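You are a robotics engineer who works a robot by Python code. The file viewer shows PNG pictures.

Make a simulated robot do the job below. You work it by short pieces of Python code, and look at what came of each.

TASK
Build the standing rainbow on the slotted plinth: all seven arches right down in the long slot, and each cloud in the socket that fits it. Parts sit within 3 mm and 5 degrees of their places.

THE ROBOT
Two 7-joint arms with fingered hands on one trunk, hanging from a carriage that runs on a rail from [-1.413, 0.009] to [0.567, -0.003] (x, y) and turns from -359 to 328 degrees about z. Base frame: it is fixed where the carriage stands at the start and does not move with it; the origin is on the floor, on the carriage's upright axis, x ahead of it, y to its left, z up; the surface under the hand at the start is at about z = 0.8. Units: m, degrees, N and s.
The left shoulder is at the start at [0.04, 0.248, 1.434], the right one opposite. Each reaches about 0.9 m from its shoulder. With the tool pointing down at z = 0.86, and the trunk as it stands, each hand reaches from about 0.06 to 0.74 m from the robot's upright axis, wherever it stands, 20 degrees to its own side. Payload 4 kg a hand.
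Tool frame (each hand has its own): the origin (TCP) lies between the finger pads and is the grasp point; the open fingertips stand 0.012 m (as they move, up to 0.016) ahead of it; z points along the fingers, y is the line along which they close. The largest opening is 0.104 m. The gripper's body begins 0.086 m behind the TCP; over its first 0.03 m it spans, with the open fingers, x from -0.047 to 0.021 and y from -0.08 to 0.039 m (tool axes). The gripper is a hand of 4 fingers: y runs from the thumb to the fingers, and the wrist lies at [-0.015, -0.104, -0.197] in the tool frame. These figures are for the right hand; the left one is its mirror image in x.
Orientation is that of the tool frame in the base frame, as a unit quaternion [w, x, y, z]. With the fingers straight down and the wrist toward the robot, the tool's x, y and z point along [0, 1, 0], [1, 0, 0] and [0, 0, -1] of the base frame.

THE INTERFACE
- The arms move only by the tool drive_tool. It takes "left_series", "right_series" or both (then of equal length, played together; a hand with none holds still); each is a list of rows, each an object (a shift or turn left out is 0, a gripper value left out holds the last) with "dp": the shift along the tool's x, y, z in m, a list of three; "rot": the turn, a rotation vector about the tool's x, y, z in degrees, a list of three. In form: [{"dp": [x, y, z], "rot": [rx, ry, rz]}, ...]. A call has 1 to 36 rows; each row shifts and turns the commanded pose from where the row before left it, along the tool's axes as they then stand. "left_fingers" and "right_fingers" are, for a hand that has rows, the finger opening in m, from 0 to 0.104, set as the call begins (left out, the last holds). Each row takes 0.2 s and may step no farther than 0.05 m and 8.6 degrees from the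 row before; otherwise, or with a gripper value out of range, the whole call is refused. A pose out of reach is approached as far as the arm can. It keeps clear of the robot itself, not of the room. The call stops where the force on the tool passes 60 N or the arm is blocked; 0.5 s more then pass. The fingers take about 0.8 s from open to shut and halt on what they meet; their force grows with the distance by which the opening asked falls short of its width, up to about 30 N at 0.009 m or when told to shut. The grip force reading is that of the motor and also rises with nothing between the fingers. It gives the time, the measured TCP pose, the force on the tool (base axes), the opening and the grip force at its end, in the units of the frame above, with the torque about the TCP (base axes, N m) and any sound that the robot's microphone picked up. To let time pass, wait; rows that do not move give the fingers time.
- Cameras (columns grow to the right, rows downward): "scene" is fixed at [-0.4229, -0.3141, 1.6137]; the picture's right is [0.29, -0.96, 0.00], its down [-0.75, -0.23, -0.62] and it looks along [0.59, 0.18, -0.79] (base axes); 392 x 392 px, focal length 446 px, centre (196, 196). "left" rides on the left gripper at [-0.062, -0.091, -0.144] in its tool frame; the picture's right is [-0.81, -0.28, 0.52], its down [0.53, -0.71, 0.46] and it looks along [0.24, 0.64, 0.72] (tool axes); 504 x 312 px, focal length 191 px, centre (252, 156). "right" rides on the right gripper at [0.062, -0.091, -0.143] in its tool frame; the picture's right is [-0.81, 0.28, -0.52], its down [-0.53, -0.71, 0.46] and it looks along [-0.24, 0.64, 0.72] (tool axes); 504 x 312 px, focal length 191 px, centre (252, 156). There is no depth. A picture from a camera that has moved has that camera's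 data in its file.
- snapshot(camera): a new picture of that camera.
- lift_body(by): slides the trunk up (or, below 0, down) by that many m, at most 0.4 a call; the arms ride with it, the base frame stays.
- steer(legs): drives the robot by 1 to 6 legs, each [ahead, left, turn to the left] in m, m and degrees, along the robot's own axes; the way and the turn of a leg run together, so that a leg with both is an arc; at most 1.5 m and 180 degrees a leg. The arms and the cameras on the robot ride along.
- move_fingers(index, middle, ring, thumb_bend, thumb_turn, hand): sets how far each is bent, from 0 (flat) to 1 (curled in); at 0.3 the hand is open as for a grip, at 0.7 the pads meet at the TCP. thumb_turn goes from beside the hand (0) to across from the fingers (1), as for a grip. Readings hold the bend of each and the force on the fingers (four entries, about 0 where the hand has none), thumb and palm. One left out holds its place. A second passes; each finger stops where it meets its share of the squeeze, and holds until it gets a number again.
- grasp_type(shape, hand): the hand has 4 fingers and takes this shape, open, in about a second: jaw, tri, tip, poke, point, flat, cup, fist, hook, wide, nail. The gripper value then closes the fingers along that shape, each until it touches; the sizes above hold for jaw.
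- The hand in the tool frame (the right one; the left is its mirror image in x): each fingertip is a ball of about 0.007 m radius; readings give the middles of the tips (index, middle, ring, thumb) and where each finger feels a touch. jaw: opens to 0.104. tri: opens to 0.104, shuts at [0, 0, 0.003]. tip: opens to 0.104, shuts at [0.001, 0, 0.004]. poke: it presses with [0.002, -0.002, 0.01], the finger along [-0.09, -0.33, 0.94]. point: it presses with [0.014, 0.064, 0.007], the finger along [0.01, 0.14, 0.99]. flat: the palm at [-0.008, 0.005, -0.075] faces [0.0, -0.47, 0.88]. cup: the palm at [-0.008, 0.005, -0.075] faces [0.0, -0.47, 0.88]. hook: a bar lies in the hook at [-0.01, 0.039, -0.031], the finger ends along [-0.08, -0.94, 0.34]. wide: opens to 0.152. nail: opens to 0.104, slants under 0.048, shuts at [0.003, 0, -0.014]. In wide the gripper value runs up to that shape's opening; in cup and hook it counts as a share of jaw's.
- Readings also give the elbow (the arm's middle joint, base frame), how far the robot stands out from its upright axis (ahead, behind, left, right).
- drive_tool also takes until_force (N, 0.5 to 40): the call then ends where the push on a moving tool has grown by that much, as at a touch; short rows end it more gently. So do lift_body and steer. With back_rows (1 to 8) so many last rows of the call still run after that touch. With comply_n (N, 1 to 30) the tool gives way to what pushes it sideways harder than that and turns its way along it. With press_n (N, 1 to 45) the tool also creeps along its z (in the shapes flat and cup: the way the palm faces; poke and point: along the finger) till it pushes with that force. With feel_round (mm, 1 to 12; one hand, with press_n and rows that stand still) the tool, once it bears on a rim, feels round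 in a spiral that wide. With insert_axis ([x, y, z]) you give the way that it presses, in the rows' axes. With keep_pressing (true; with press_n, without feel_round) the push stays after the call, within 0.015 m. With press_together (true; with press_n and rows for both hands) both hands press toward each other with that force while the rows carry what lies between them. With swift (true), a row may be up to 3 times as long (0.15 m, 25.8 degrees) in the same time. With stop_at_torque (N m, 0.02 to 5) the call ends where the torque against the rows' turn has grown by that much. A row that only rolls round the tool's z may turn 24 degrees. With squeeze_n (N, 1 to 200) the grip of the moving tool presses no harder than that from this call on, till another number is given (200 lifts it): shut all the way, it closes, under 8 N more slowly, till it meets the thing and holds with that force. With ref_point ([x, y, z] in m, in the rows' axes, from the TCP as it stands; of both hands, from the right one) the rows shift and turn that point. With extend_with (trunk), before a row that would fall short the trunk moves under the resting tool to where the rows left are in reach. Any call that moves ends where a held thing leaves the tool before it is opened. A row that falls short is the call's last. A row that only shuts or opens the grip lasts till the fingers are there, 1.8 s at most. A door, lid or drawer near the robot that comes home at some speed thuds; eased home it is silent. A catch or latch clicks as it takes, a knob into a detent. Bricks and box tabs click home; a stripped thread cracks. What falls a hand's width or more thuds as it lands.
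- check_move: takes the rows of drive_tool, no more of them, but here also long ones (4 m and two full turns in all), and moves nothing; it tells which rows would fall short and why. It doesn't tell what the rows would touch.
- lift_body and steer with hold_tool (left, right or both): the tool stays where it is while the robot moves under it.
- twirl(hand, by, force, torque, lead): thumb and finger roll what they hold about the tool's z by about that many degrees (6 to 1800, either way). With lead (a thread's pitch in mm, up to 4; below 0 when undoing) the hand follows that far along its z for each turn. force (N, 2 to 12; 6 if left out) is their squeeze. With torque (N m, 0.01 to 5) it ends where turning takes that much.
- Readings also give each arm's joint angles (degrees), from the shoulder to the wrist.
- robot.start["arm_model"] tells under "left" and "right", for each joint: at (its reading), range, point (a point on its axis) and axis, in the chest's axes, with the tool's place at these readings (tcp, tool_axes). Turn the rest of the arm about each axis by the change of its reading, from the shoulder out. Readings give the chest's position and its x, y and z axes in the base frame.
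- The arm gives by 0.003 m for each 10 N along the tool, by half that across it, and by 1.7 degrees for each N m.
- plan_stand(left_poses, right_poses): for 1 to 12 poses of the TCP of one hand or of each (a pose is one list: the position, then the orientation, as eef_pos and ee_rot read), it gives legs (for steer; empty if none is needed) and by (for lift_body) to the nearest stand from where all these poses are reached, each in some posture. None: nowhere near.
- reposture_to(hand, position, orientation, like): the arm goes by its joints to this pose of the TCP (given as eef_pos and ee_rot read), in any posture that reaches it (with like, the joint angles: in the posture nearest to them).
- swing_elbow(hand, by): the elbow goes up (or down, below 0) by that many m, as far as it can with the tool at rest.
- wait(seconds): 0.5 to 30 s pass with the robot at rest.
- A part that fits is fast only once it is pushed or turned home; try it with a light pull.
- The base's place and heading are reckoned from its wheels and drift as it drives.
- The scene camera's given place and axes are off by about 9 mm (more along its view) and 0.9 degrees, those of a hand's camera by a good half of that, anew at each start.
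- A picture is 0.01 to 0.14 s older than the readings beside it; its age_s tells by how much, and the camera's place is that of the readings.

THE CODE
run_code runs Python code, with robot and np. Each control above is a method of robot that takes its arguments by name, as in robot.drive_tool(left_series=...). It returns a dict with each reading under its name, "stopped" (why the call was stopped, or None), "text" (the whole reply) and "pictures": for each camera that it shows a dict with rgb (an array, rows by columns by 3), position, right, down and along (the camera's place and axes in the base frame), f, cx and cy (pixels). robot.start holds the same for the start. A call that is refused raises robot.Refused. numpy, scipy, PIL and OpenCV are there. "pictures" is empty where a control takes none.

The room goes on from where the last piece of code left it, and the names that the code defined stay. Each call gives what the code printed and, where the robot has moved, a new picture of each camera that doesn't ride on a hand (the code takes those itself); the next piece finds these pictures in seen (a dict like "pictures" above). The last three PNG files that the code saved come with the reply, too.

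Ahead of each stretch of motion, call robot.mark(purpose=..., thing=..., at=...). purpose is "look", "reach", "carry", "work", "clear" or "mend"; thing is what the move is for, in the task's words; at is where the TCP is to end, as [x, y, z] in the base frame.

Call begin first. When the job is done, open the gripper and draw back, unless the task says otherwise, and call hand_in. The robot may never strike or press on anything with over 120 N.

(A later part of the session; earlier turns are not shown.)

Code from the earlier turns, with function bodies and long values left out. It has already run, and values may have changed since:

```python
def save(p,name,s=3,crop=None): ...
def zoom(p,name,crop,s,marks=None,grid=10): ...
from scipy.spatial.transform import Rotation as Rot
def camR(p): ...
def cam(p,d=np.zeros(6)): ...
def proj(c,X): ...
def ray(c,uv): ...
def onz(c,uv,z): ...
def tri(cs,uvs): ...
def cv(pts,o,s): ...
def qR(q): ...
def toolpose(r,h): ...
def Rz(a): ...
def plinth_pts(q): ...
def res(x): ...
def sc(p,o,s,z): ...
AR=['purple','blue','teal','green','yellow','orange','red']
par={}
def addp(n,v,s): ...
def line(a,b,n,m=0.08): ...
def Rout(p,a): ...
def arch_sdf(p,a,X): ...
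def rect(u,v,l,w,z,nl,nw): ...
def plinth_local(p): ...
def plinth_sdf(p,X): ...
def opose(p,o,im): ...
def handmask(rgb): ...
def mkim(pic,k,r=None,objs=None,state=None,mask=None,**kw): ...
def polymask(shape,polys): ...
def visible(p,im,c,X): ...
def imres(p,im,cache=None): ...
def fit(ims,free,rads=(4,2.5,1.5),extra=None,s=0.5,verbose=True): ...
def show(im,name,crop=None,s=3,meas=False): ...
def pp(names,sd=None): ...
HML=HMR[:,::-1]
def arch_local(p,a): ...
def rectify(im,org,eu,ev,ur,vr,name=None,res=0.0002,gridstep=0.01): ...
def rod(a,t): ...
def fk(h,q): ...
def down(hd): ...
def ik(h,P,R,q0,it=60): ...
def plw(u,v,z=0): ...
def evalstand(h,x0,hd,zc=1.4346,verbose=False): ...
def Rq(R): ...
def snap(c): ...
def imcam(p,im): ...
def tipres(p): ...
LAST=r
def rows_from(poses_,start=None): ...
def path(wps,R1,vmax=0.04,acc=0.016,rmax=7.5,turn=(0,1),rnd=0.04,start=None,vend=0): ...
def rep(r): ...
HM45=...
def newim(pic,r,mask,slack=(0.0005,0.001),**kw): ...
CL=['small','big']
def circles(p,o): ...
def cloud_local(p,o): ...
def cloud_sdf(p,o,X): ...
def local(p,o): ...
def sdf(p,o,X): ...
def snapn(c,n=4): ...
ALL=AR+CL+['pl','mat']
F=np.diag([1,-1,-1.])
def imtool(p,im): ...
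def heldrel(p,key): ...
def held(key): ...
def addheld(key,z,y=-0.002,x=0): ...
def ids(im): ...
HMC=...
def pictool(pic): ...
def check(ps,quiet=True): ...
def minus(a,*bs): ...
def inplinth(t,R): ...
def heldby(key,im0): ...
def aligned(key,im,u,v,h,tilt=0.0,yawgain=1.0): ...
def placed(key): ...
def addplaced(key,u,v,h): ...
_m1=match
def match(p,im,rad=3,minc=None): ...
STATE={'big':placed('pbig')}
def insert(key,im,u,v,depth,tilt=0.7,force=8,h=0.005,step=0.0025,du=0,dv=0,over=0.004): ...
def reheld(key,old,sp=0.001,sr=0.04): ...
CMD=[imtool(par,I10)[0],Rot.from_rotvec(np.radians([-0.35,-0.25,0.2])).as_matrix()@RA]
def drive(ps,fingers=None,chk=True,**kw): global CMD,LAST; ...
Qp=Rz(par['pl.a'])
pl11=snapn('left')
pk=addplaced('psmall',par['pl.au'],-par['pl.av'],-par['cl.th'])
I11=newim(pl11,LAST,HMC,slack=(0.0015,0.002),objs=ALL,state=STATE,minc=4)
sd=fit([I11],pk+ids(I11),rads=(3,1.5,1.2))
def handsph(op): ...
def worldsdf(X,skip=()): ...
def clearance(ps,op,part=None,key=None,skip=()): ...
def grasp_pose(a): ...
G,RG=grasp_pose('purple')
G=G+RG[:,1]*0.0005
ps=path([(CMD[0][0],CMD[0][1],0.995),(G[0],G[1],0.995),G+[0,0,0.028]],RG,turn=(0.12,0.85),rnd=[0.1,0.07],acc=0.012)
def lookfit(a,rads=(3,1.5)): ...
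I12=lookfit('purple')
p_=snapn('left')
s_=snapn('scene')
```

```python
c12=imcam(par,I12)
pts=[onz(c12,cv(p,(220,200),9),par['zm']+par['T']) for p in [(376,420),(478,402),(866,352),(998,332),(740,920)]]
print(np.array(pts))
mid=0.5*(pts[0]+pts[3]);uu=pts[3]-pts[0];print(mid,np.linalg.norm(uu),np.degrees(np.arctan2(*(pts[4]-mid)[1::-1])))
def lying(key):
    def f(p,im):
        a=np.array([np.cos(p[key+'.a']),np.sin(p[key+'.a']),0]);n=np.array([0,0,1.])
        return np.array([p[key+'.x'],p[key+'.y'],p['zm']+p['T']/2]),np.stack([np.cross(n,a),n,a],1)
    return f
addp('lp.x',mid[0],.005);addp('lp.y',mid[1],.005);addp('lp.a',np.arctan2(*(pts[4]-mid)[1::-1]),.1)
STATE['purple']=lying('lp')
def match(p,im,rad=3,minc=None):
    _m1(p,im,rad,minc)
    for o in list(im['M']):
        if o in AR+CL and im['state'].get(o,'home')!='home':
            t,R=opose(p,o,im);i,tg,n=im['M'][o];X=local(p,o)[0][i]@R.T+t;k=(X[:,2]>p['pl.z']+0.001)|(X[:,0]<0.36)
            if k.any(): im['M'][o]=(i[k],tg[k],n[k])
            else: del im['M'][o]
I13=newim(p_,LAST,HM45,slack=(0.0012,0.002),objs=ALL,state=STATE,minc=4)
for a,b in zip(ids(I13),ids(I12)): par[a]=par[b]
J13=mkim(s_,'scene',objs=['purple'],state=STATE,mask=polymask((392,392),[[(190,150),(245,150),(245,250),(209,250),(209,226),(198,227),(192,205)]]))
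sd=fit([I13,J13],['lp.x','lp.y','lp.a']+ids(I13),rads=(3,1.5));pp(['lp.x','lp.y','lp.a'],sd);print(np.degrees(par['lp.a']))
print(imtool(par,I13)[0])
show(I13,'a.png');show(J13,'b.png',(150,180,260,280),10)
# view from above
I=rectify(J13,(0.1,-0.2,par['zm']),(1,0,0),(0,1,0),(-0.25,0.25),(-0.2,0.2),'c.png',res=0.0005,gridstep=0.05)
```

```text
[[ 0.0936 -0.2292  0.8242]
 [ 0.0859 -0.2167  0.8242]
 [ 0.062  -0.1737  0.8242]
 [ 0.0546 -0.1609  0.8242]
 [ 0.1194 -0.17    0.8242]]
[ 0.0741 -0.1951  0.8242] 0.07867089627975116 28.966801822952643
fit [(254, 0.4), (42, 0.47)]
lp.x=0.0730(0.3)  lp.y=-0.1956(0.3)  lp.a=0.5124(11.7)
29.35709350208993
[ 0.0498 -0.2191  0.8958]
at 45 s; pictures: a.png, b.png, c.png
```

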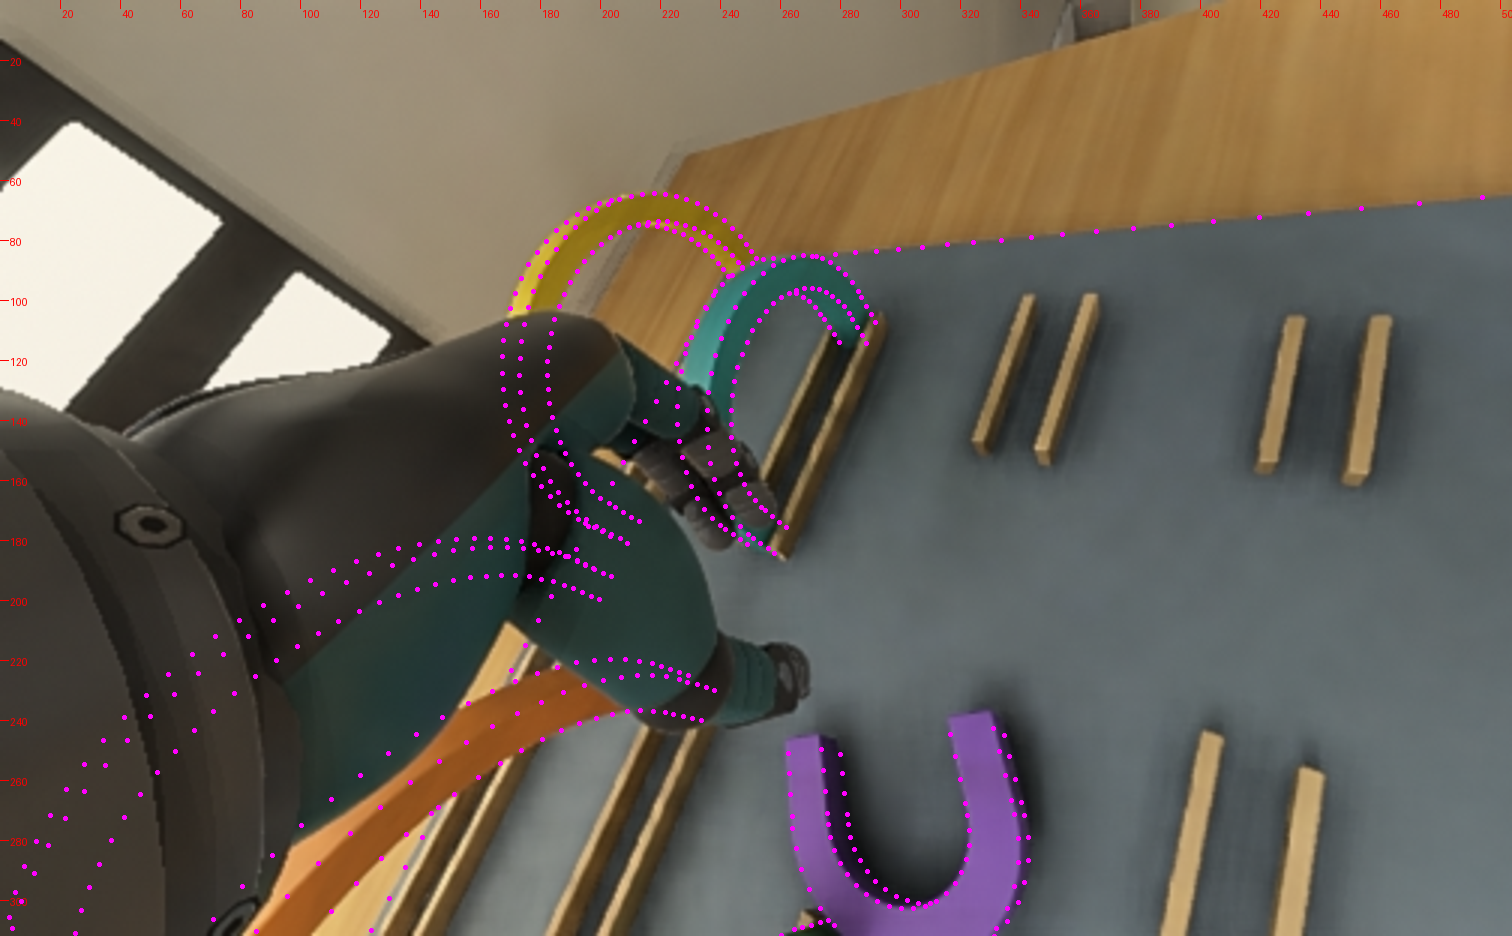

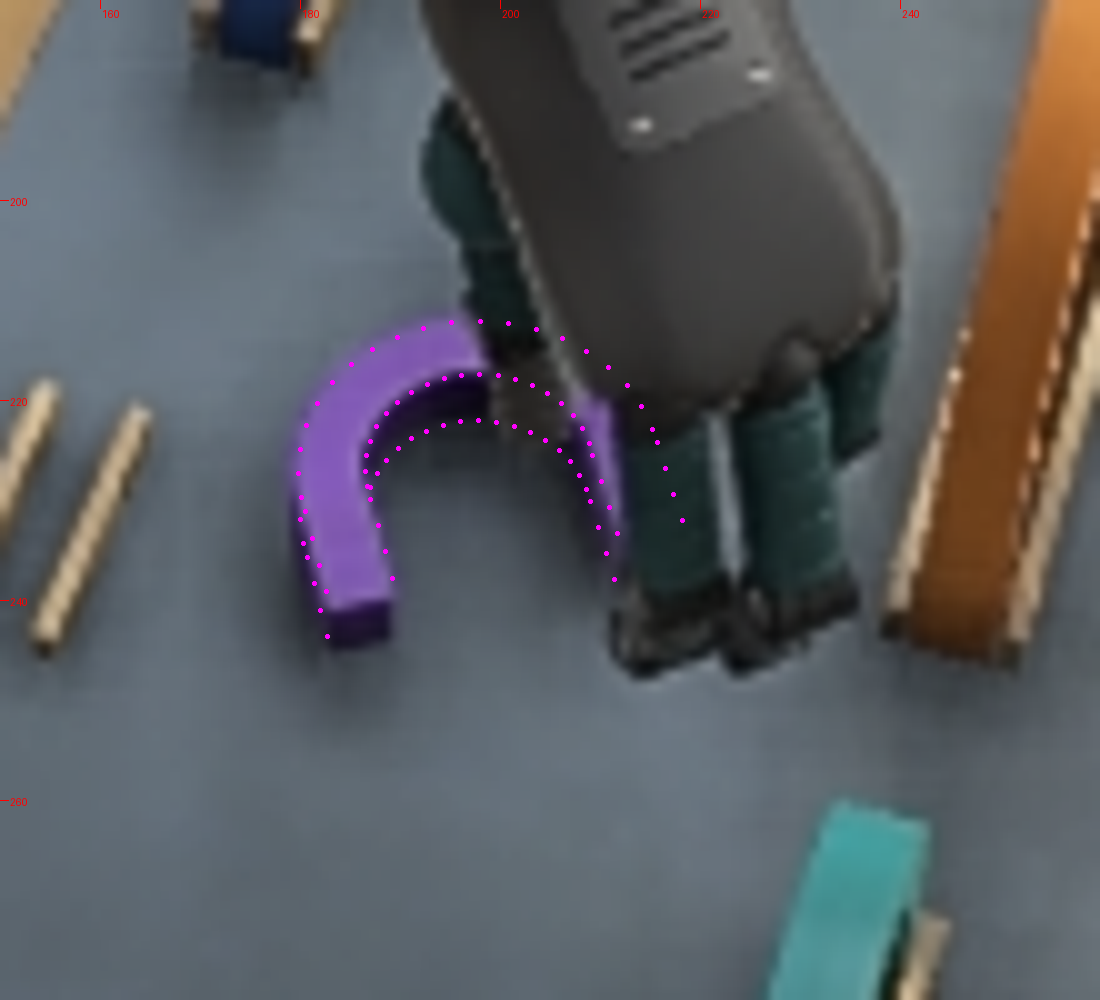

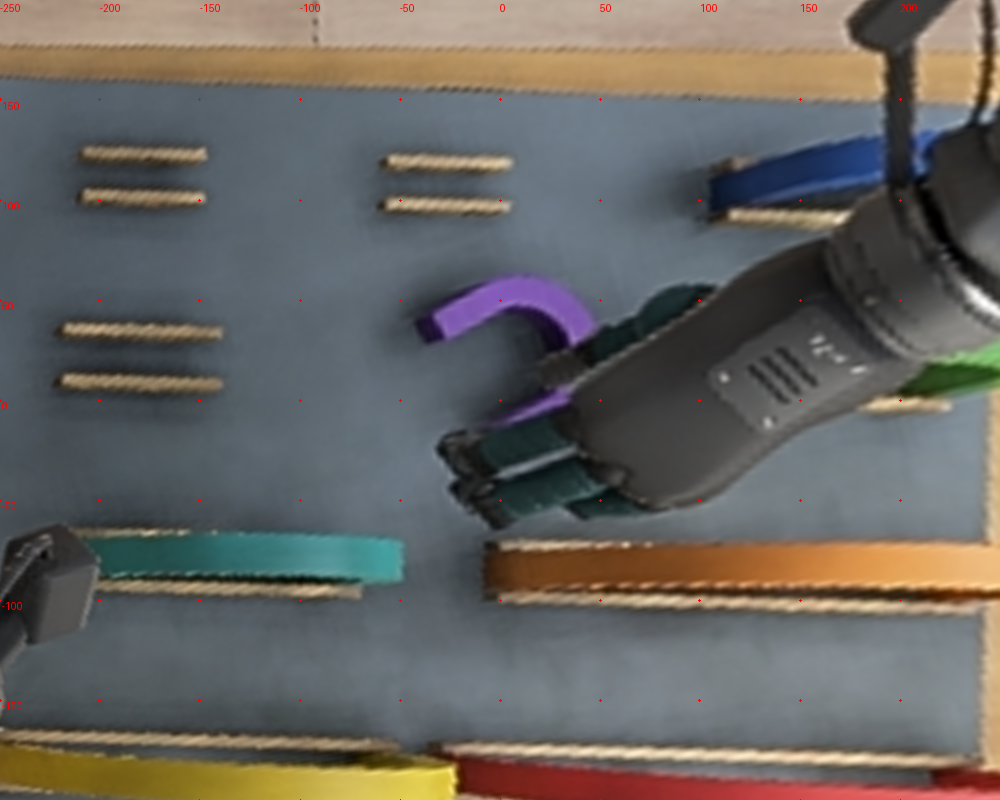

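```python
def arch_sdf(p,a,X):
    Ro=Rout(p,a);r=np.hypot(X[...,0],np.maximum(X[...,2]-p['h0'],0))
    q=np.stack([np.maximum(r-Ro,Ro-p['w']-r),np.abs(X[...,1])-p['T']/2,-X[...,2]])
    return np.linalg.norm(np.maximum(q,0),axis=0)+np.minimum(q.max(0),0)
SHAPE='tri'
def handsph(op):
    e=op/2+0.007;S_=[]
    for x in ((-0.009,0.009) if SHAPE=='tri' else (-0.002,)): S_+=[(x,e,0.004,.007),(x,min(e+.012,0.062),-0.015,.009),(x,min(0.064,0.04+e*0.4),-0.04,.01),(x,0.04,-0.065,.011)]
    for x in ((0.03,) if SHAPE=='tri' else (0.012,0.03)): S_+=[(x,0.03,-0.045,.011),(x,0.008,-0.04,.01),(x-0.003,-0.006,-0.053,.008),(x,0.03,-0.07,.012)]
    for x in (-0.006,0.013,0.032):
        for y,z in ((0.026,-0.095),(0,-0.1),(-0.03,-0.11),(-0.06,-0.115),(0.0,-0.13),(-0.04,-0.15)): S_.append((x,y,z,.015))
    S_+=[(0,-e,0.003,.008),(0,-min(e+.01,0.058),-0.02,.01),(0,-min(e+.018,0.055),-0.045,.013),(0,-0.04,-0.08,.018),(-0.064,-0.095,-0.152,.028),(0.015,-0.075,-0.16,.042),(0.015,-0.104,-0.197,.05),(0.015,-0.13,-0.235,.06)]
    return np.array(S_)
_ws=worldsdf
def worldsdf(X,skip=()):
    d,w=_ws(X,skip)
    if 'mat' not in skip:
        dm=np.maximum(X[:,2]-par['zm'],X[:,1]+0.022);w[dm<d]='mat';d=np.minimum(d,dm)
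    return d,w
def clr(P,R,op,skip=()):
    hs=handsph(op);d,w=worldsdf(hs[:,:3]@R.T+P,skip);d=d-hs[:,3];k=np.argsort(d)[:3]
    return [(round(d[i]*1000),w[i],tuple(np.round(hs[i,:3],3).tolist())) for i in k]
def bgrip(o,Q,h,th,n=0.0):
    """tool pose on an arch (origin o, axes Q=[u,n,a]) across its legs; th = lean toward the apex"""
    a=Q[:,2];nn=Q[:,1];t=np.radians(th);z=-(np.cos(t)*nn+np.sin(t)*a);x=np.cos(t)*a-np.sin(t)*nn
    R=np.stack([x,np.cross(z,x),z],1);return o+a*h+nn*n-z*0.0035,R
SHAPE='tip'
o,Q=lying('lp')(par,None)
for h,th in [(0.012,0),(0.012,-10),(0.02,-10),(0.015,-15)]:
    P,R=bgrip(o,Q,h,th,0.002);print(h,th,P,clr(P,R,0.1,('mat','purple')))
def lyingpose(x,y,a):
    a=np.array([np.cos(np.radians(a)),np.sin(np.radians(a)),0]);n=np.array([0,0,1.]);return np.array([x,y,par['zm']+par['T']/2]),np.stack([np.cross(n,a),n,a],1)
for x_,y_,a_ in [(0.0,-0.19,29.4),(0.02,-0.2,45),(0.01,-0.2,50),(0.03,-0.2,60)]:
    o2,Q2=lyingpose(x_,y_,a_)
    for th in (45,50):
        P,R=bgrip(o2,Q2,0.027,th,0.001);print(x_,y_,a_,th,clr(P,R,0.1,('mat','purple')),clr(P,R,0.1,('purple',))[1:])
Qb=Rz(np.radians(-61.13));ch=np.array([-0.0995,0,1.435])
def ikw(P,R,q0):
    q,e,mg,ps_=ik('left',Qb.T@(P-ch),Qb.T@R,q0,80);return q,e,Qb@ps_[3]+ch
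o2,Q2=lyingpose(0.02,-0.2,45);q=LAST['left_joint angles']
q,e,el=ikw(*bgrip(o2,Q2,0.027,50),q);print(np.round(q),e,el)
for th in (40,45,50):
    P,R=bgrip(plw(0,0,-0.0145),Qp,0.027,th);q2,e,el=ikw(P,R,q);print(th,P,np.round(q2),e,el,clr(P,R,0.1,('purple',)))
```

```text
0.012 0 [ 0.0834 -0.1897  0.8209] [(9, 'green', (0.03, 0.03, -0.045)), (17, 'green', (0.03, 0.03, -0.07)), (19, 'green', (0.03, 0.008, -0.04))]
0.012 -10 [ 0.0829 -0.19    0.8209] [(18, 'orange', (-0.002, 0.063, -0.04)), (19, 'green', (0.03, 0.03, -0.045)), (23, 'orange', (-0.002, 0.062, -0.015))]
0.02 -10 [ 0.0899 -0.1861  0.8209] [(11, 'green', (0.03, 0.03, -0.045)), (20, 'green', (0.03, 0.008, -0.04)), (23, 'orange', (-0.002, 0.063, -0.04))]
0.015 -15 [ 0.0853 -0.1887  0.8208] [(18, 'orange', (-0.002, 0.063, -0.04)), (21, 'green', (0.03, 0.03, -0.045)), (23, 'orange', (-0.002, 0.062, -0.015))]
0.0 -0.19 29.4 45 [(21, 'green', (0.032, 0.026, -0.095)), (28, 'green', (0.03, 0.03, -0.07)), (30, 'green', (0.013, 0.026, -0.095))] [(4, 'mat', (-0.002, 0.057, 0.004)), (9, 'mat', (0.03, 0.008, -0.04))]
0.0 -0.19 29.4 50 [(18, 'green', (0.032, 0.026, -0.095)), (25, 'green', (0.013, 0.026, -0.095)), (26, 'green', (0.03, 0.03, -0.07))] [(4, 'mat', (-0.002, 0.057, 0.004)), (5, 'mat', (0.03, 0.008, -0.04))]
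0.02 -0.2 45 45 [(27, 'green', (-0.002, 0.063, -0.04)), (27, 'green', (0.03, 0.03, -0.07)), (31, 'green', (0.012, 0.03, -0.07))] [(4, 'mat', (-0.002, 0.057, 0.004)), (9, 'mat', (0.03, 0.008, -0.04))]
0.02 -0.2 45 50 [(24, 'green', (-0.002, 0.063, -0.04)), (27, 'green', (0.03, 0.03, -0.07)), (28, 'green', (-0.002, 0.04, -0.065))] [(4, 'mat', (-0.002, 0.057, 0.004)), (5, 'mat', (0.03, 0.008, -0.04))]
0.01 -0.2 50 45 [(35, 'green', (-0.002, 0.063, -0.04)), (43, 'green', (0.03, 0.03, -0.07)), (44, 'green', (-0.002, 0.04, -0.065))] [(4, 'mat', (-0.002, 0.057, 0.004)), (9, 'mat', (0.03, 0.008, -0.04))]
0.01 -0.2 50 50 [(33, 'green', (-0.002, 0.063, -0.04)), (42, 'green', (-0.002, 0.04, -0.065)), (43, 'green', (0.03, 0.03, -0.07))] [(4, 'mat', (-0.002, 0.057, 0.004)), (5, 'mat', (0.03, 0.008, -0.04))]
0.03 -0.2 60 45 [(18, 'green', (-0.002, 0.063, -0.04)), (27, 'green', (-0.002, 0.062, -0.015)), (36, 'green', (-0.002, 0.04, -0.065))] [(4, 'mat', (-0.002, 0.057, 0.004)), (9, 'mat', (0.03, 0.008, -0.04))]
0.03 -0.2 60 50 [(16, 'green', (-0.002, 0.063, -0.04)), (26, 'green', (-0.002, 0.062, -0.015)), (35, 'green', (-0.002, 0.04, -0.065))] [(4, 'mat', (-0.002, 0.057, 0.004)), (5, 'mat', (0.03, 0.008, -0.04))]
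[-36.  18. -32.  93.  54.  10.   8.] 2.2958788822640818e-11 [0.1341 0.2683 1.1656]
40 [ 0.5574 -0.2343  0.8484] [ 18.  53. -55.  54.  -9.  35.  -7.] 3.4847321915487014e-13 [0.3916 0.1293 1.2361] [(4, 'pl', (-0.002, 0.057, 0.004)), (5, 'pl', (0.0, -0.057, 0.003)), (7, 'pl', (0.012, 0.008, -0.04))]
45 [ 0.5575 -0.2345  0.8487] [ 21.  54. -58.  55. -16.  35.   4.] 2.794156872188673e-13 [0.3983 0.1239 1.2438] [(4, 'pl', (-0.002, 0.057, 0.004)), (4, 'pl', (0.012, 0.008, -0.04)), (5, 'pl', (0.0, -0.057, 0.003))]
50 [ 0.5577 -0.2347  0.8489] [ 24.  54. -60.  54. -23.  36.  14.] 2.845265627714004e-13 [0.4032 0.1166 1.2493] [(4, 'pl', (-0.002, 0.057, 0.004)), (5, 'pl', (0.0, -0.057, 0.003)), (6, 'pl', (0.012, 0.008, -0.04))]
at 45 s; pictures: none, as the robot has not moved
```

```python
CMD=[imtool(par,I13)[0],Rot.from_rotvec(np.radians([0,0,-0.2])).as_matrix()@CMD[1]]
G1,R1=bgrip(o,Q,0.016,-10,0.002)
SHAPE='tri'
ps=path([G1-R1[:,2]*0.05],R1,acc=0.01)
print(len(ps),clearance(ps,0.04))
robot.mark(purpose='mend',thing='purple arch',at=G1.tolist())
r=drive(ps)
r=robot.grasp_type(shape='tip',hand='left');LAST=r;SHAPE='tip'
print(r['left_fingertips'],r['left_gripper_width'],r['left_bend'])
HM45,HM_open=HML,HM45
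I14=lookfit('purple');show(I14,'a.png');zoom(snapn('scene'),'b.png',(130,150,280,290),7)
HM45=HM_open
```

```text
11 ['34h:teal', '36h:teal', '37h:teal', '38h:teal', '41h:teal', '38h:orange', '35h:orange', '32h:orange', '30h:orange', '30h:orange', '29h:orange']
t 47.3 stop None pos [ 0.078  -0.1946  0.8697] err mm [-0.8 -2.3 -0.4] rot err [ 0.01 -0.09  0.08] F [-0.7, 0.1, -0.5] M [-0.03, 0.02, 0.0] w 0.0392 g 0.0 [0.0, 0.0, 0.1, 0.1, 0.1, 0.1]
["left joints allow a turn about the tool's z of: [290.0, -40.0]"]
[[-0.0001, 0.0575, 0.0014], [0.0087, -0.0026, -0.043], [0.025, -0.0066, -0.0563], [-0.0003, -0.0604, 0.0016]] 0.0914 [0.31, 0.91, 0.95, 0.34, 0.98]
fit [(371, 0.44)]
tool-cmd mm [-2.2 -2.3  0. ] [ 0.12 -0.28 -0.03] pic-cmd [-1.3 -1.8 -1.3]
at 49 s; pictures: scene, a.png, b.png
```

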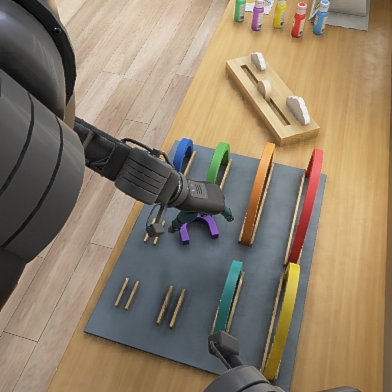

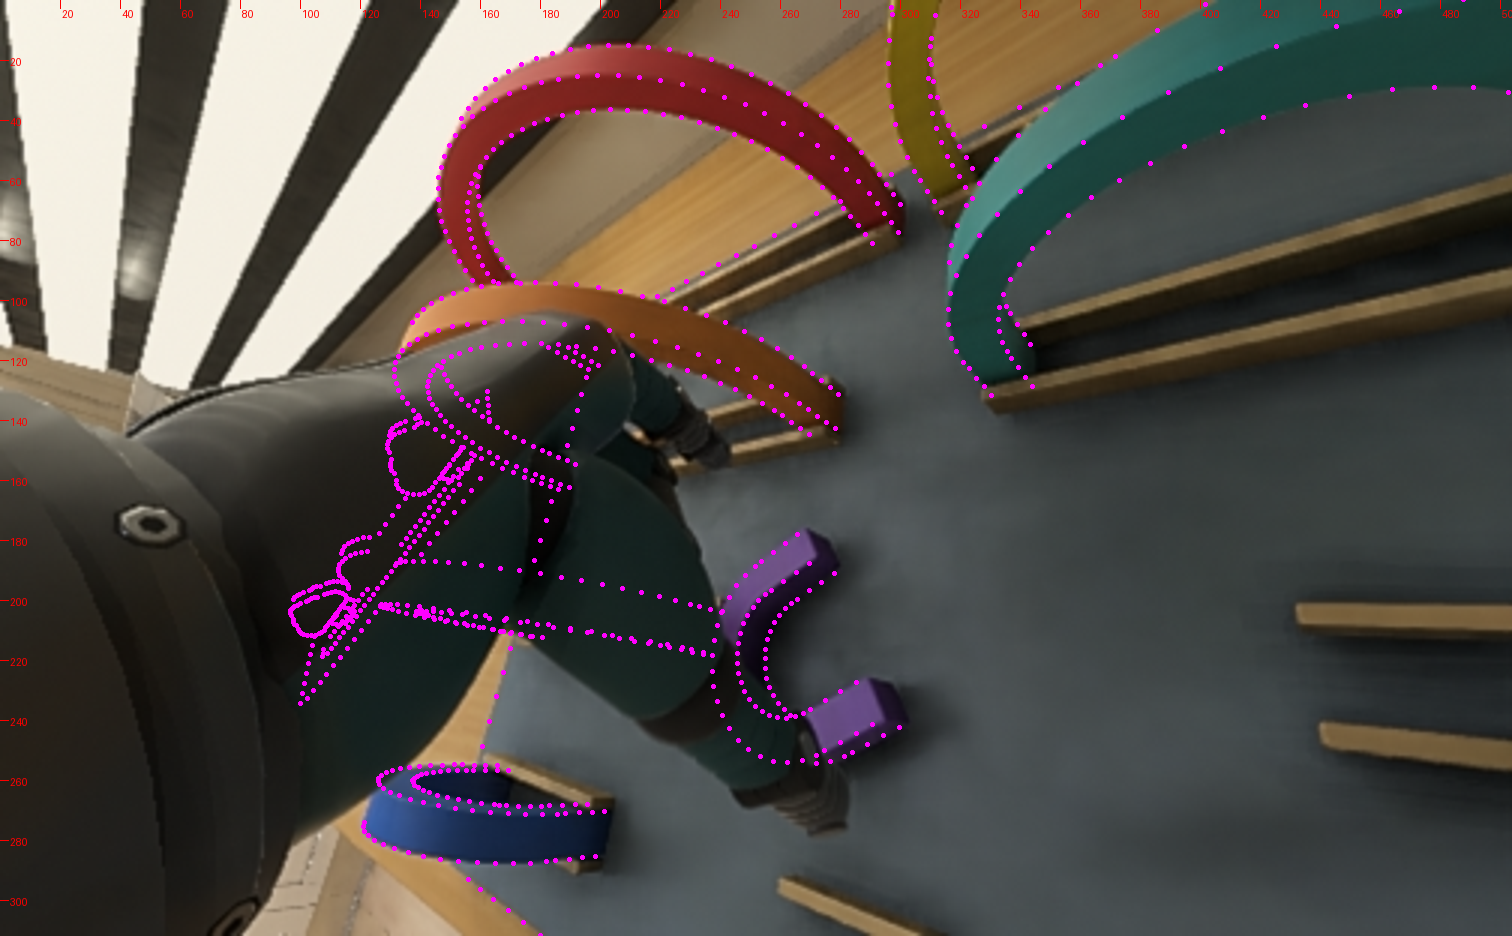

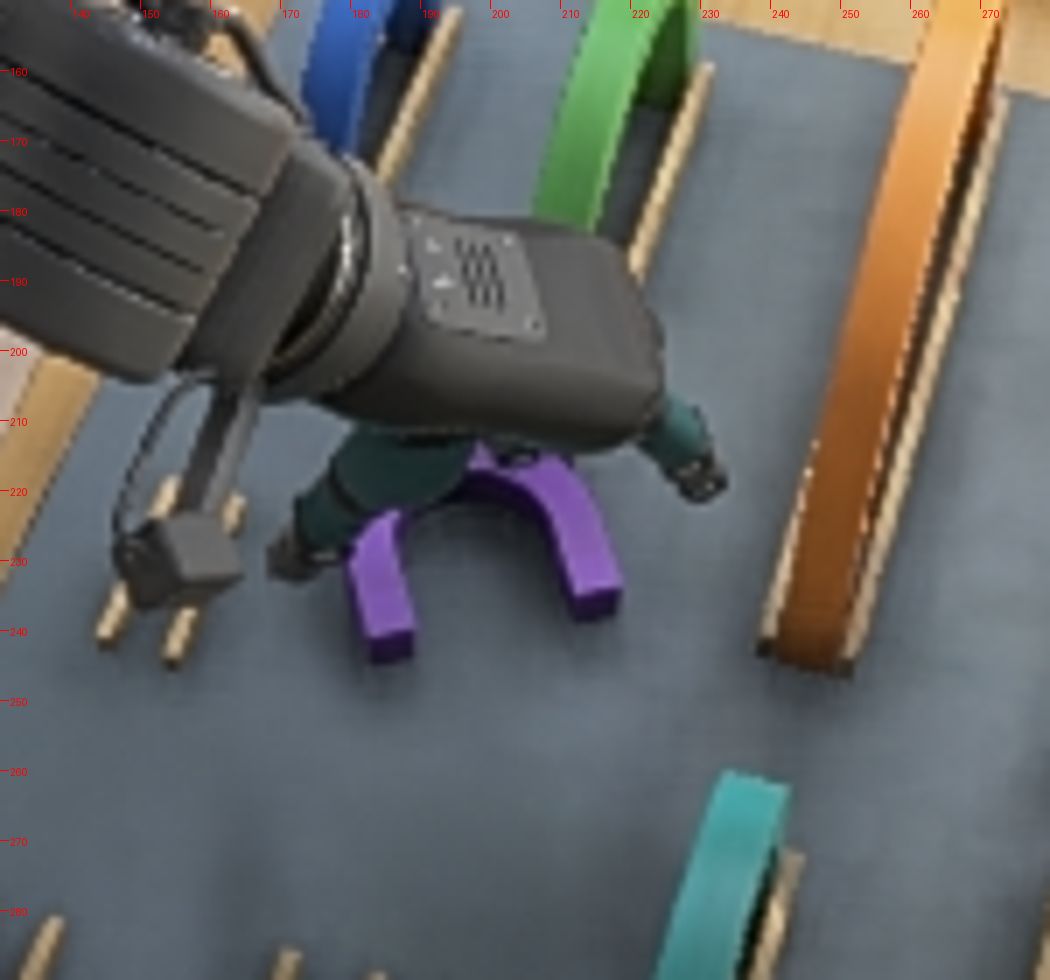

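```python
sd=fit([I14],['lp.x','lp.y','lp.a']+ids(I14),rads=(1.5,));pp(['lp.x','lp.y','lp.a'],sd)
CMD[0]=0.5*(imtool(par,I14)[0]+toolpose(LAST,'left')[0])
o,Q=lying('lp')(par,None)
G1,R1=bgrip(o,Q,0.016,-10,0.002);G1=G1+R1[:,1]*0.001
r=drive(path([G1],R1,acc=0.01))
assert np.linalg.norm(r['left_force'])<3
r=drive([tuple(CMD)],fingers=0.0,squeeze_n=8)
print(r['left_fingertips'],r['left_touch'])
zoom(snapn('left'),'a.png',(150,100,400,312),5)
```

```text
fit [(369, 0.42)]
lp.x=0.0723(1.1)  lp.y=-0.1954(0.6)  lp.a=0.4730(20.2)
t 52.8 stop None pos [ 0.086  -0.1889  0.8221] err mm [-0.5  0.4  1.2] rot err [0.4  0.06 0.11] F [0.4, -0.3, -0.4] M [0.01, 0.0, -0.01] w 0.097 g 0.0 [0.0, 0.0, 0.0, 0.0, 0.1, 0.0]
["left joints allow a turn about the tool's z of: [280.0, -40.0]"]
t 54.5 stop None pos [ 0.0859 -0.1884  0.8218] err mm [-0.6  0.9  0.9] rot err [0.4  0.06 0.11] F [-0.3, -0.8, 1.2] M [0.01, 0.0, 0.03] w 0.0723 g 8.2 [7.6, 0.1, 0.1, 0.1, 7.7, 0.0]
["left joints allow a turn about the tool's z of: [280.0, -40.0]"]
[[0.0, 0.0409, 0.0036], [0.0093, -0.0034, -0.053], [0.0249, -0.0062, -0.0617], [0.0001, -0.0467, 0.0032]] [[0.0, 0.0359, 0.0034], None, None, [0.0012, -0.0421, 0.0029]]
at 55 s; pictures: scene, a.png
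```

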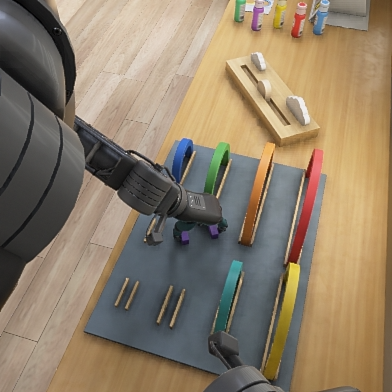

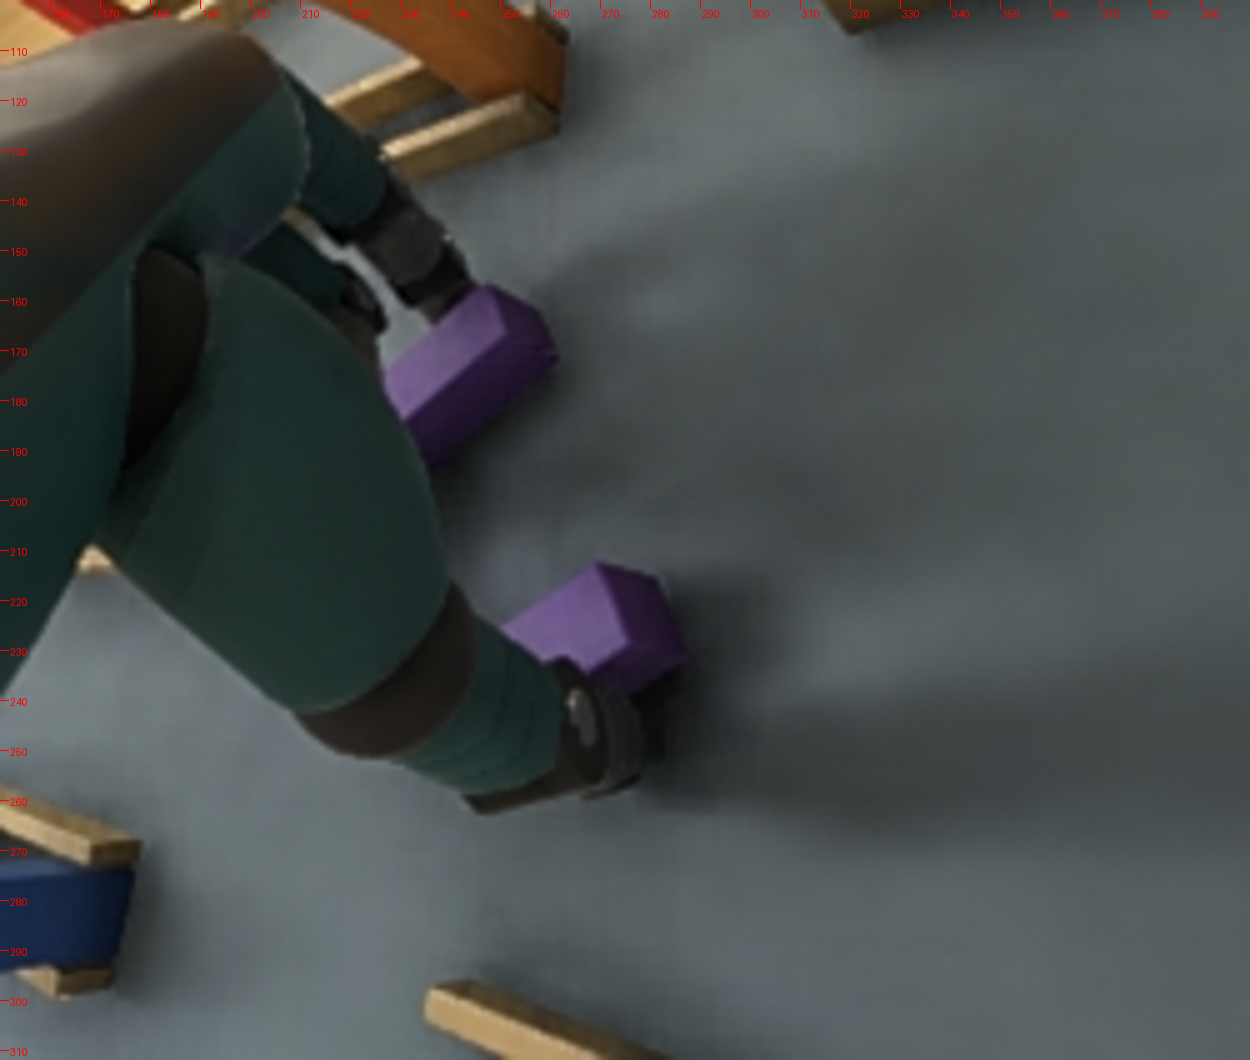

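```python
o2,Q2=lyingpose(0.01,-0.2,50)
D=Q2@Q.T;P2=o2+D@(CMD[0]-o);R2=D@CMD[1]
robot.mark(purpose='mend',thing='purple arch',at=P2.tolist())
ps=path([0.5*(CMD[0]+P2)+[0,0,0.005],P2-[0,0,0.0005]],R2,acc=0.008,vmax=0.02)
r=drive(ps)
r=drive([tuple(CMD)],fingers=0.098)
TH=42
G2,R2=bgrip(o2,Q2,0.027,TH,0.001);G2=G2+R2[:,1]*0.003
robot.mark(purpose='mend',thing='purple arch',at=G2.tolist())
ps=path([0.5*(CMD[0]+G2)+[0,0,0.003],G2],R2,acc=0.006,rmax=7)
print(clearance(ps,0.1,skip=('purple',)))
r=drive(ps)
print(r['left_fingertips'])
addp('lp2.x',0.01,.004);addp('lp2.y',-0.2,.004);addp('lp2.a',np.radians(50),.06);STATE['purple']=lying('lp2')
pic=snapn('left');I15=newim(pic,LAST,HML,slack=(0.0012,0.002),objs=ALL,state=STATE,minc=4)
J15=mkim(snapn('scene'),'scene',objs=['purple'],state=STATE)
show(I15,'a.png');show(J15,'b.png',(130,170,280,310),7)
```

```text
t 56.1 stop None pos [ 0.0215 -0.1897  0.8223] err mm [ 0.8 -0.8  1.9] rot err [0.37 0.04 0.17] F [-1.7, 0.5, -0.7] M [0.03, -0.01, -0.02] w 0.073 g 7.8 [7.7, 0.0, 0.0, 0.0, 7.8, 0.1]
["left joints allow a turn about the tool's z of: [300.0, -20.0]"]
t 61.3 stop None pos [ 0.0216 -0.1898  0.8224] err mm [ 0.9 -0.9  2. ] rot err [ 0.54 -0.   -0.08] F [0.6, 0.5, -0.1] M [-0.05, -0.01, 0.01] w 0.0929 g 0.1 [0.1, 0.0, 0.0, 0.0, 0.0, 0.0]
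["left joints allow a turn about the tool's z of: [300.0, -20.0]"]
['3h:mat', '3h:mat', '4h:mat', '4h:mat', '4h:mat', '3h:mat', '3h:mat', '2h:mat']
t 63.4 stop None pos [ 0.0319 -0.1785  0.82  ] err mm [0.7 1.  1. ] rot err [ 0.34  0.19 -0.08] F [0.0, 0.0, 0.0] M [0.01, 0.03, 0.0] w 0.0929 g 0.0 [0.0, 0.0, 0.0, 0.1, 0.0, 0.0]
["left joints allow a turn about the tool's z of: [180.0, -100.0]"]
[[-0.0003, 0.0559, 0.0039], [0.0094, -0.0035, -0.0482], [0.0254, -0.0068, -0.0563], [-0.0003, -0.0564, 0.0033]]
at 63 s; pictures: scene, a.png, b.png
```

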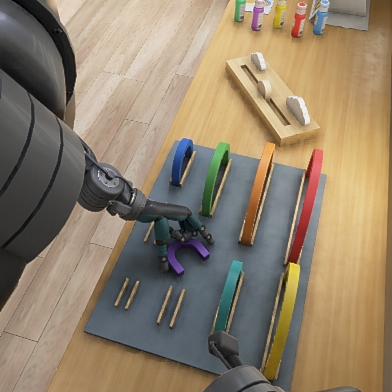

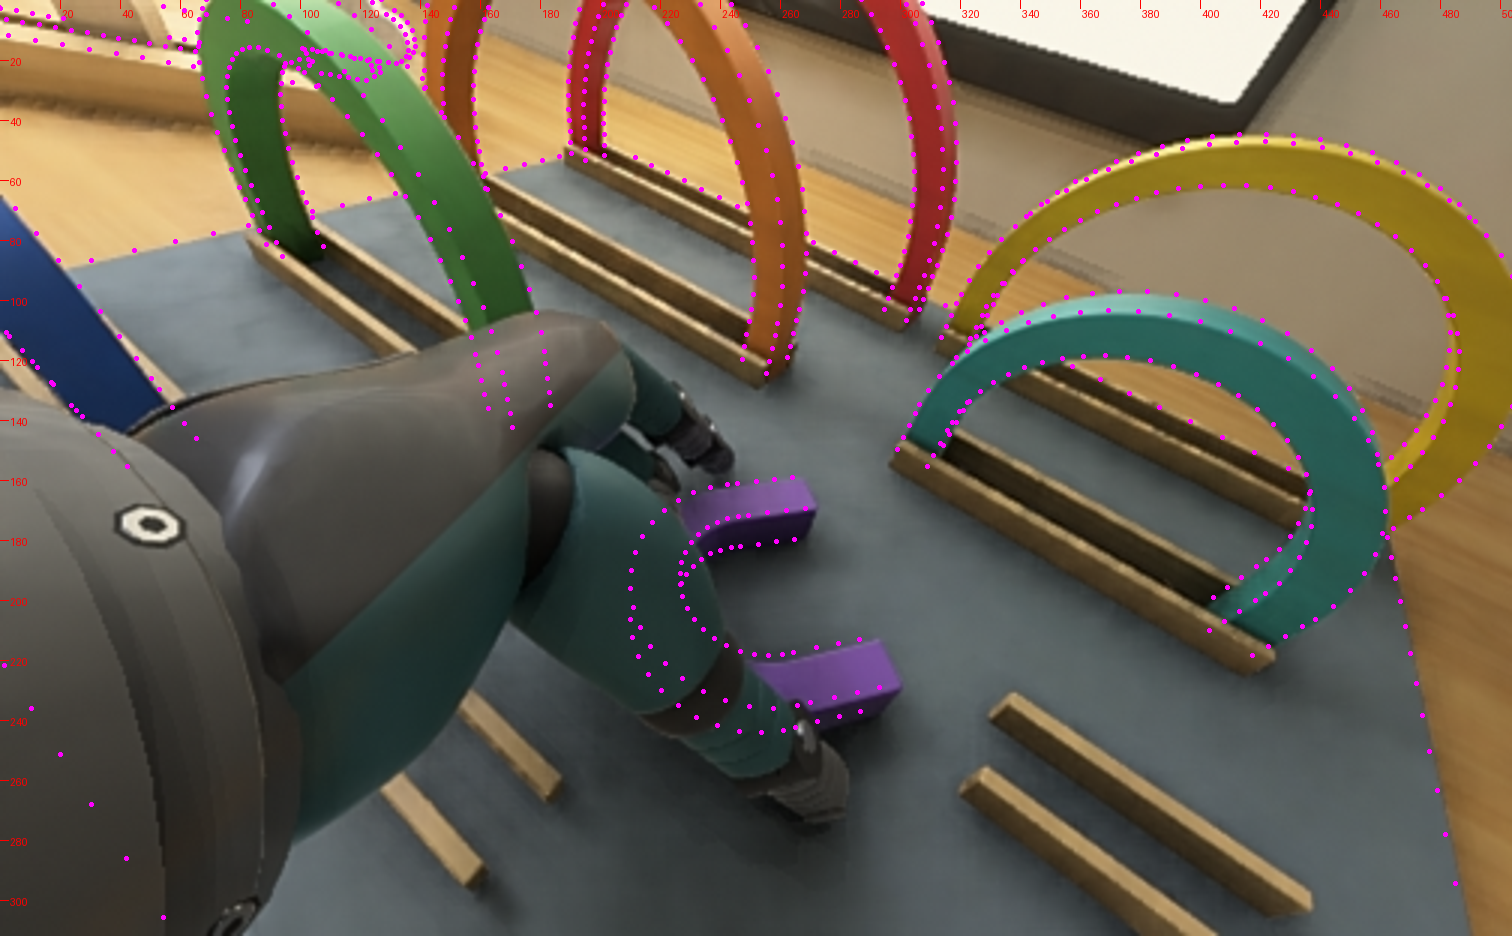

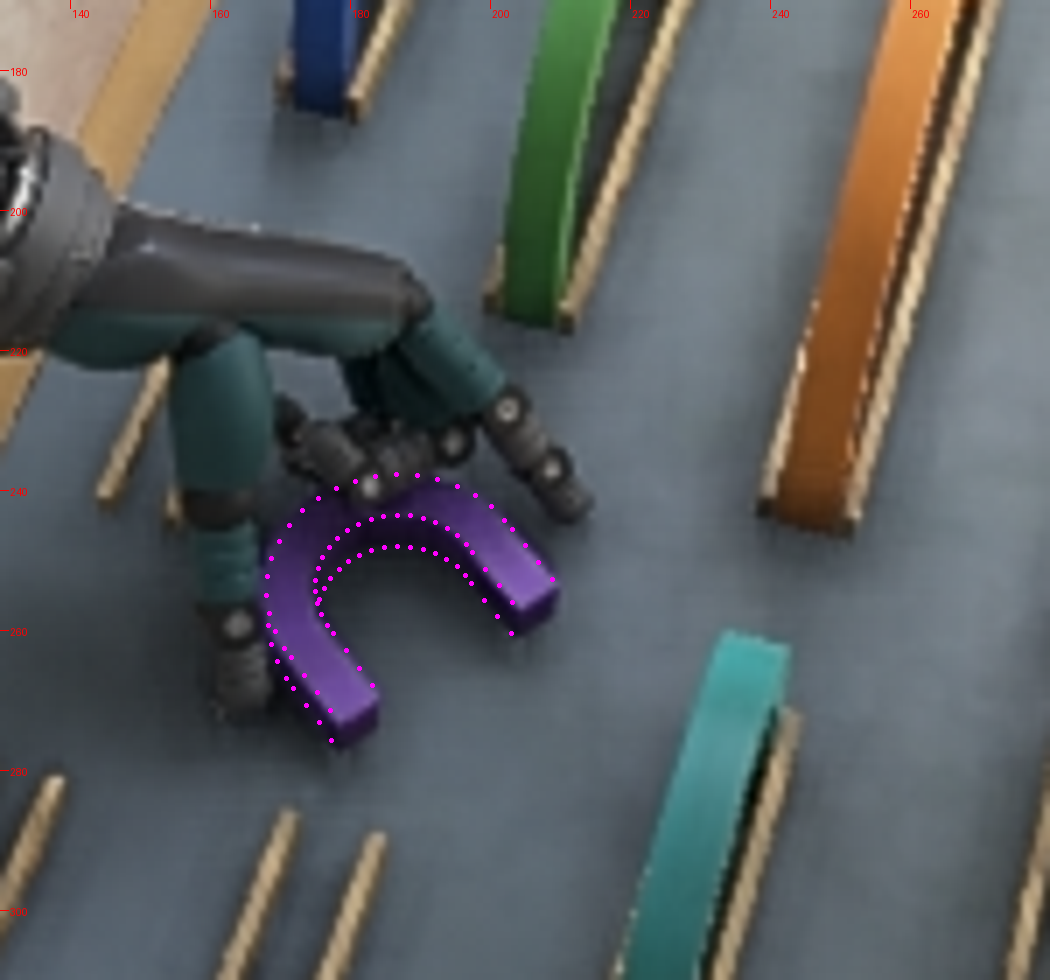

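```python
_al=arch_local
def arch_local(p,a):
    P,Tn=_al(p,a);P=[P];Tn=[Tn];Ro=Rout(p,a);Ri=Ro-p['w'];h=p['T']/2
    for e in (-1,1):
        for s in (-1,1):
            q,t=line((e*Ri,s*h,0),(e*Ro,s*h,0),3,.27);P.append(q);Tn.append(t)
        for R in (Ro,Ri):
            q,t=line((e*R,-h,0),(e*R,h,0),3,.27);P.append(q);Tn.append(t)
    return np.vstack(P),np.vstack(Tn)
J15['mask']=polymask((392,392),[[(130,190),(220,190),(220,246),(198,243),(190,238),(180,243),(170,243),(168,275),(155,275)]])
sd=fit([I15,J15],['lp2.x','lp2.y','lp2.a']+ids(I15),rads=(3,1.5,1.2));pp(['lp2.x','lp2.y','lp2.a']+ids(I15),sd)
t,R=imtool(par,I15);o2,Q2=lying('lp2')(par,None)
print('tool-cmd',t-CMD[0],np.degrees(Rot.from_matrix(R@CMD[1].T).as_rotvec()))
print('tips in arch frame (u,n,h)',(np.array([[0,0.0409,0.0035],[0,-0.0467,0.0032]])@R.T+t-o2)@Q2)
show(I15,'a.png',(200,130,330,280),7)
```

```text
fit [(589, 0.39), (64, 0.42)]
lp2.x=0.0111(0.1)  lp2.y=-0.1986(0.2)  lp2.a=0.9040(4.8)  i23.0=-0.0009(0.1)  i23.1=-0.0005(0.1)  i23.2=0.0002(0.1)  i23.3=0.0034(0.5)  i23.4=0.0023(0.3)  i23.5=0.0019(0.3)
tool-cmd [0.0008 0.0012 0.0003] [ 0.3391  0.113  -0.1437]
tips in arch frame (u,n,h) [[-0.0446  0.0011  0.0252]
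 [ 0.0429  0.0018  0.0284]]
at 63 s; pictures: a.png
```

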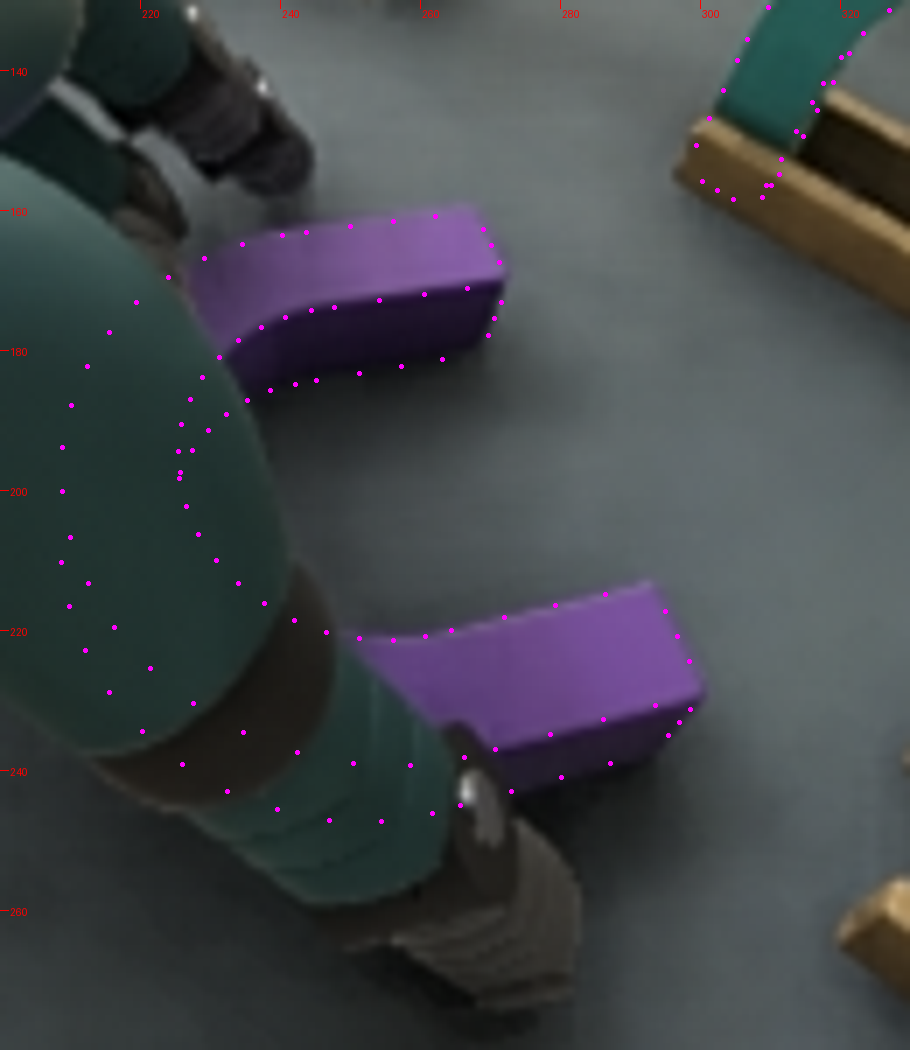

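```python
G2=CMD[0]+[0,0,-0.001];R2=Rz(np.radians(1.9))@CMD[1]
r=drive([(G2,R2),(G2,R2)],fingers=0.0,squeeze_n=20)
if r['left_grasp_force']<12: r=drive([tuple(CMD)])
print(r['left_fingertips'],r['left_touch'])
pic=snapn('left');zoom(pic,'a.png',(200,130,330,280),7)
HMB=polymask((312,504),[[(0,120),(100,112),(180,98),(212,108),(246,150),(246,160),(232,166),(240,195),(243,214),(258,228),(270,232),(282,245),(280,265),(243,266),(170,215),(103,280),(85,312),(0,312)]])
I16=newim(pic,LAST,HMB,slack=(0.0012,0.002),objs=ALL,state=STATE,minc=4)
fit([I16],ids(I16),rads=(2,1.2))
t,R=imtool(par,I16);a0=R.T@(o2-t);Q0=R.T@Q2;print(a0,Q0)
# in-hand pose: small turn about the TCP on top of this first guess
BASE={}
def heldrel(p,key):
    Q=Rot.from_rotvec([p[key+'.rx'],p[key+'.ry'],p[key+'.rz']]).as_matrix()
    return Q@np.array([p[key+'.x'],p[key+'.y'],p[key+'.z']]),Q@BASE.get(key,F)
hk=addheld('hp',a0[2],a0[1],a0[0]);BASE['hp']=Q0
def pose_for(key,u,v,h):
    a,Q=heldrel(par,key);R=Qp@Q.T;return plw(u,v,h)-R@a,R
Qp=Rz(par['pl.a'])
H,RH=pose_for('hp',0,0,0.033);print(H,RH)
ps=path([CMD[0]+[-0.01,0.02,0.175],(H[0],H[1],1.0),H],RH,turn=(0.15,0.85),rnd=[0.1,0.08],acc=0.012)
print(len(ps),clearance(ps,0.077,'purple','hp',skip=('mat',)),check(ps))
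```

```text
t 64.2 stop None pos [ 0.0317 -0.1797  0.8181] err mm [ 0.5 -0.2  0.1] rot err [-0.14  0.04  0.1 ] F [-0.9, -0.5, 2.2] M [0.01, -0.06, 0.02] w 0.0724 g 3.5 [1.6, 1.4, 0.1, 0.0, 1.9, 0.0]
["left joints allow a turn about the tool's z of: [190.0, -90.0]"]
t 64.9 stop None pos [ 0.0318 -0.1796  0.8182] err mm [ 0.6 -0.1  0.2] rot err [-0.14  0.04  0.1 ] F [0.8, 0.1, 3.5] M [-0.01, -0.03, 0.05] w 0.0713 g 20.5 [20.9, 0.4, 0.0, 0.1, 20.4, 0.0]
["left joints allow a turn about the tool's z of: [190.0, -90.0]"]
[[-0.0014, 0.0429, 0.0042], [0.0092, -0.0042, -0.0518], [0.025, -0.0073, -0.0604], [-0.001, -0.0449, 0.0038]] [[-0.0009, 0.0409, 0.0054], [0.0149, 0.0256, -0.0232], None, [0.0, -0.0397, 0.0024]]
fit [(587, 0.38)]
[-0.0185 -0.0039  0.0213] [[-0.0006 -0.6706  0.7418]
 [-1.      0.0034  0.0023]
 [-0.0041 -0.7418 -0.6706]]
[ 0.5539 -0.2361  0.8947] [[ 0.4028 -0.8011  0.4427]
 [-0.5362 -0.5985 -0.5952]
 [ 0.7418  0.0023 -0.6706]]
27 ['1mat', '12mat', '34mat', '62h:green', '77teal', '94h:orange', '92h:orange', '81orange', '71orange', '65orange', '50green', '40green', '36green', '37green', '42green', '55green', '71orange', '81orange', '94orange', '104pl', '94big', '86big', '82pl', '52pl', '26pl', '11pl', '7pl'] True
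at 65 s; pictures: scene, a.png
```

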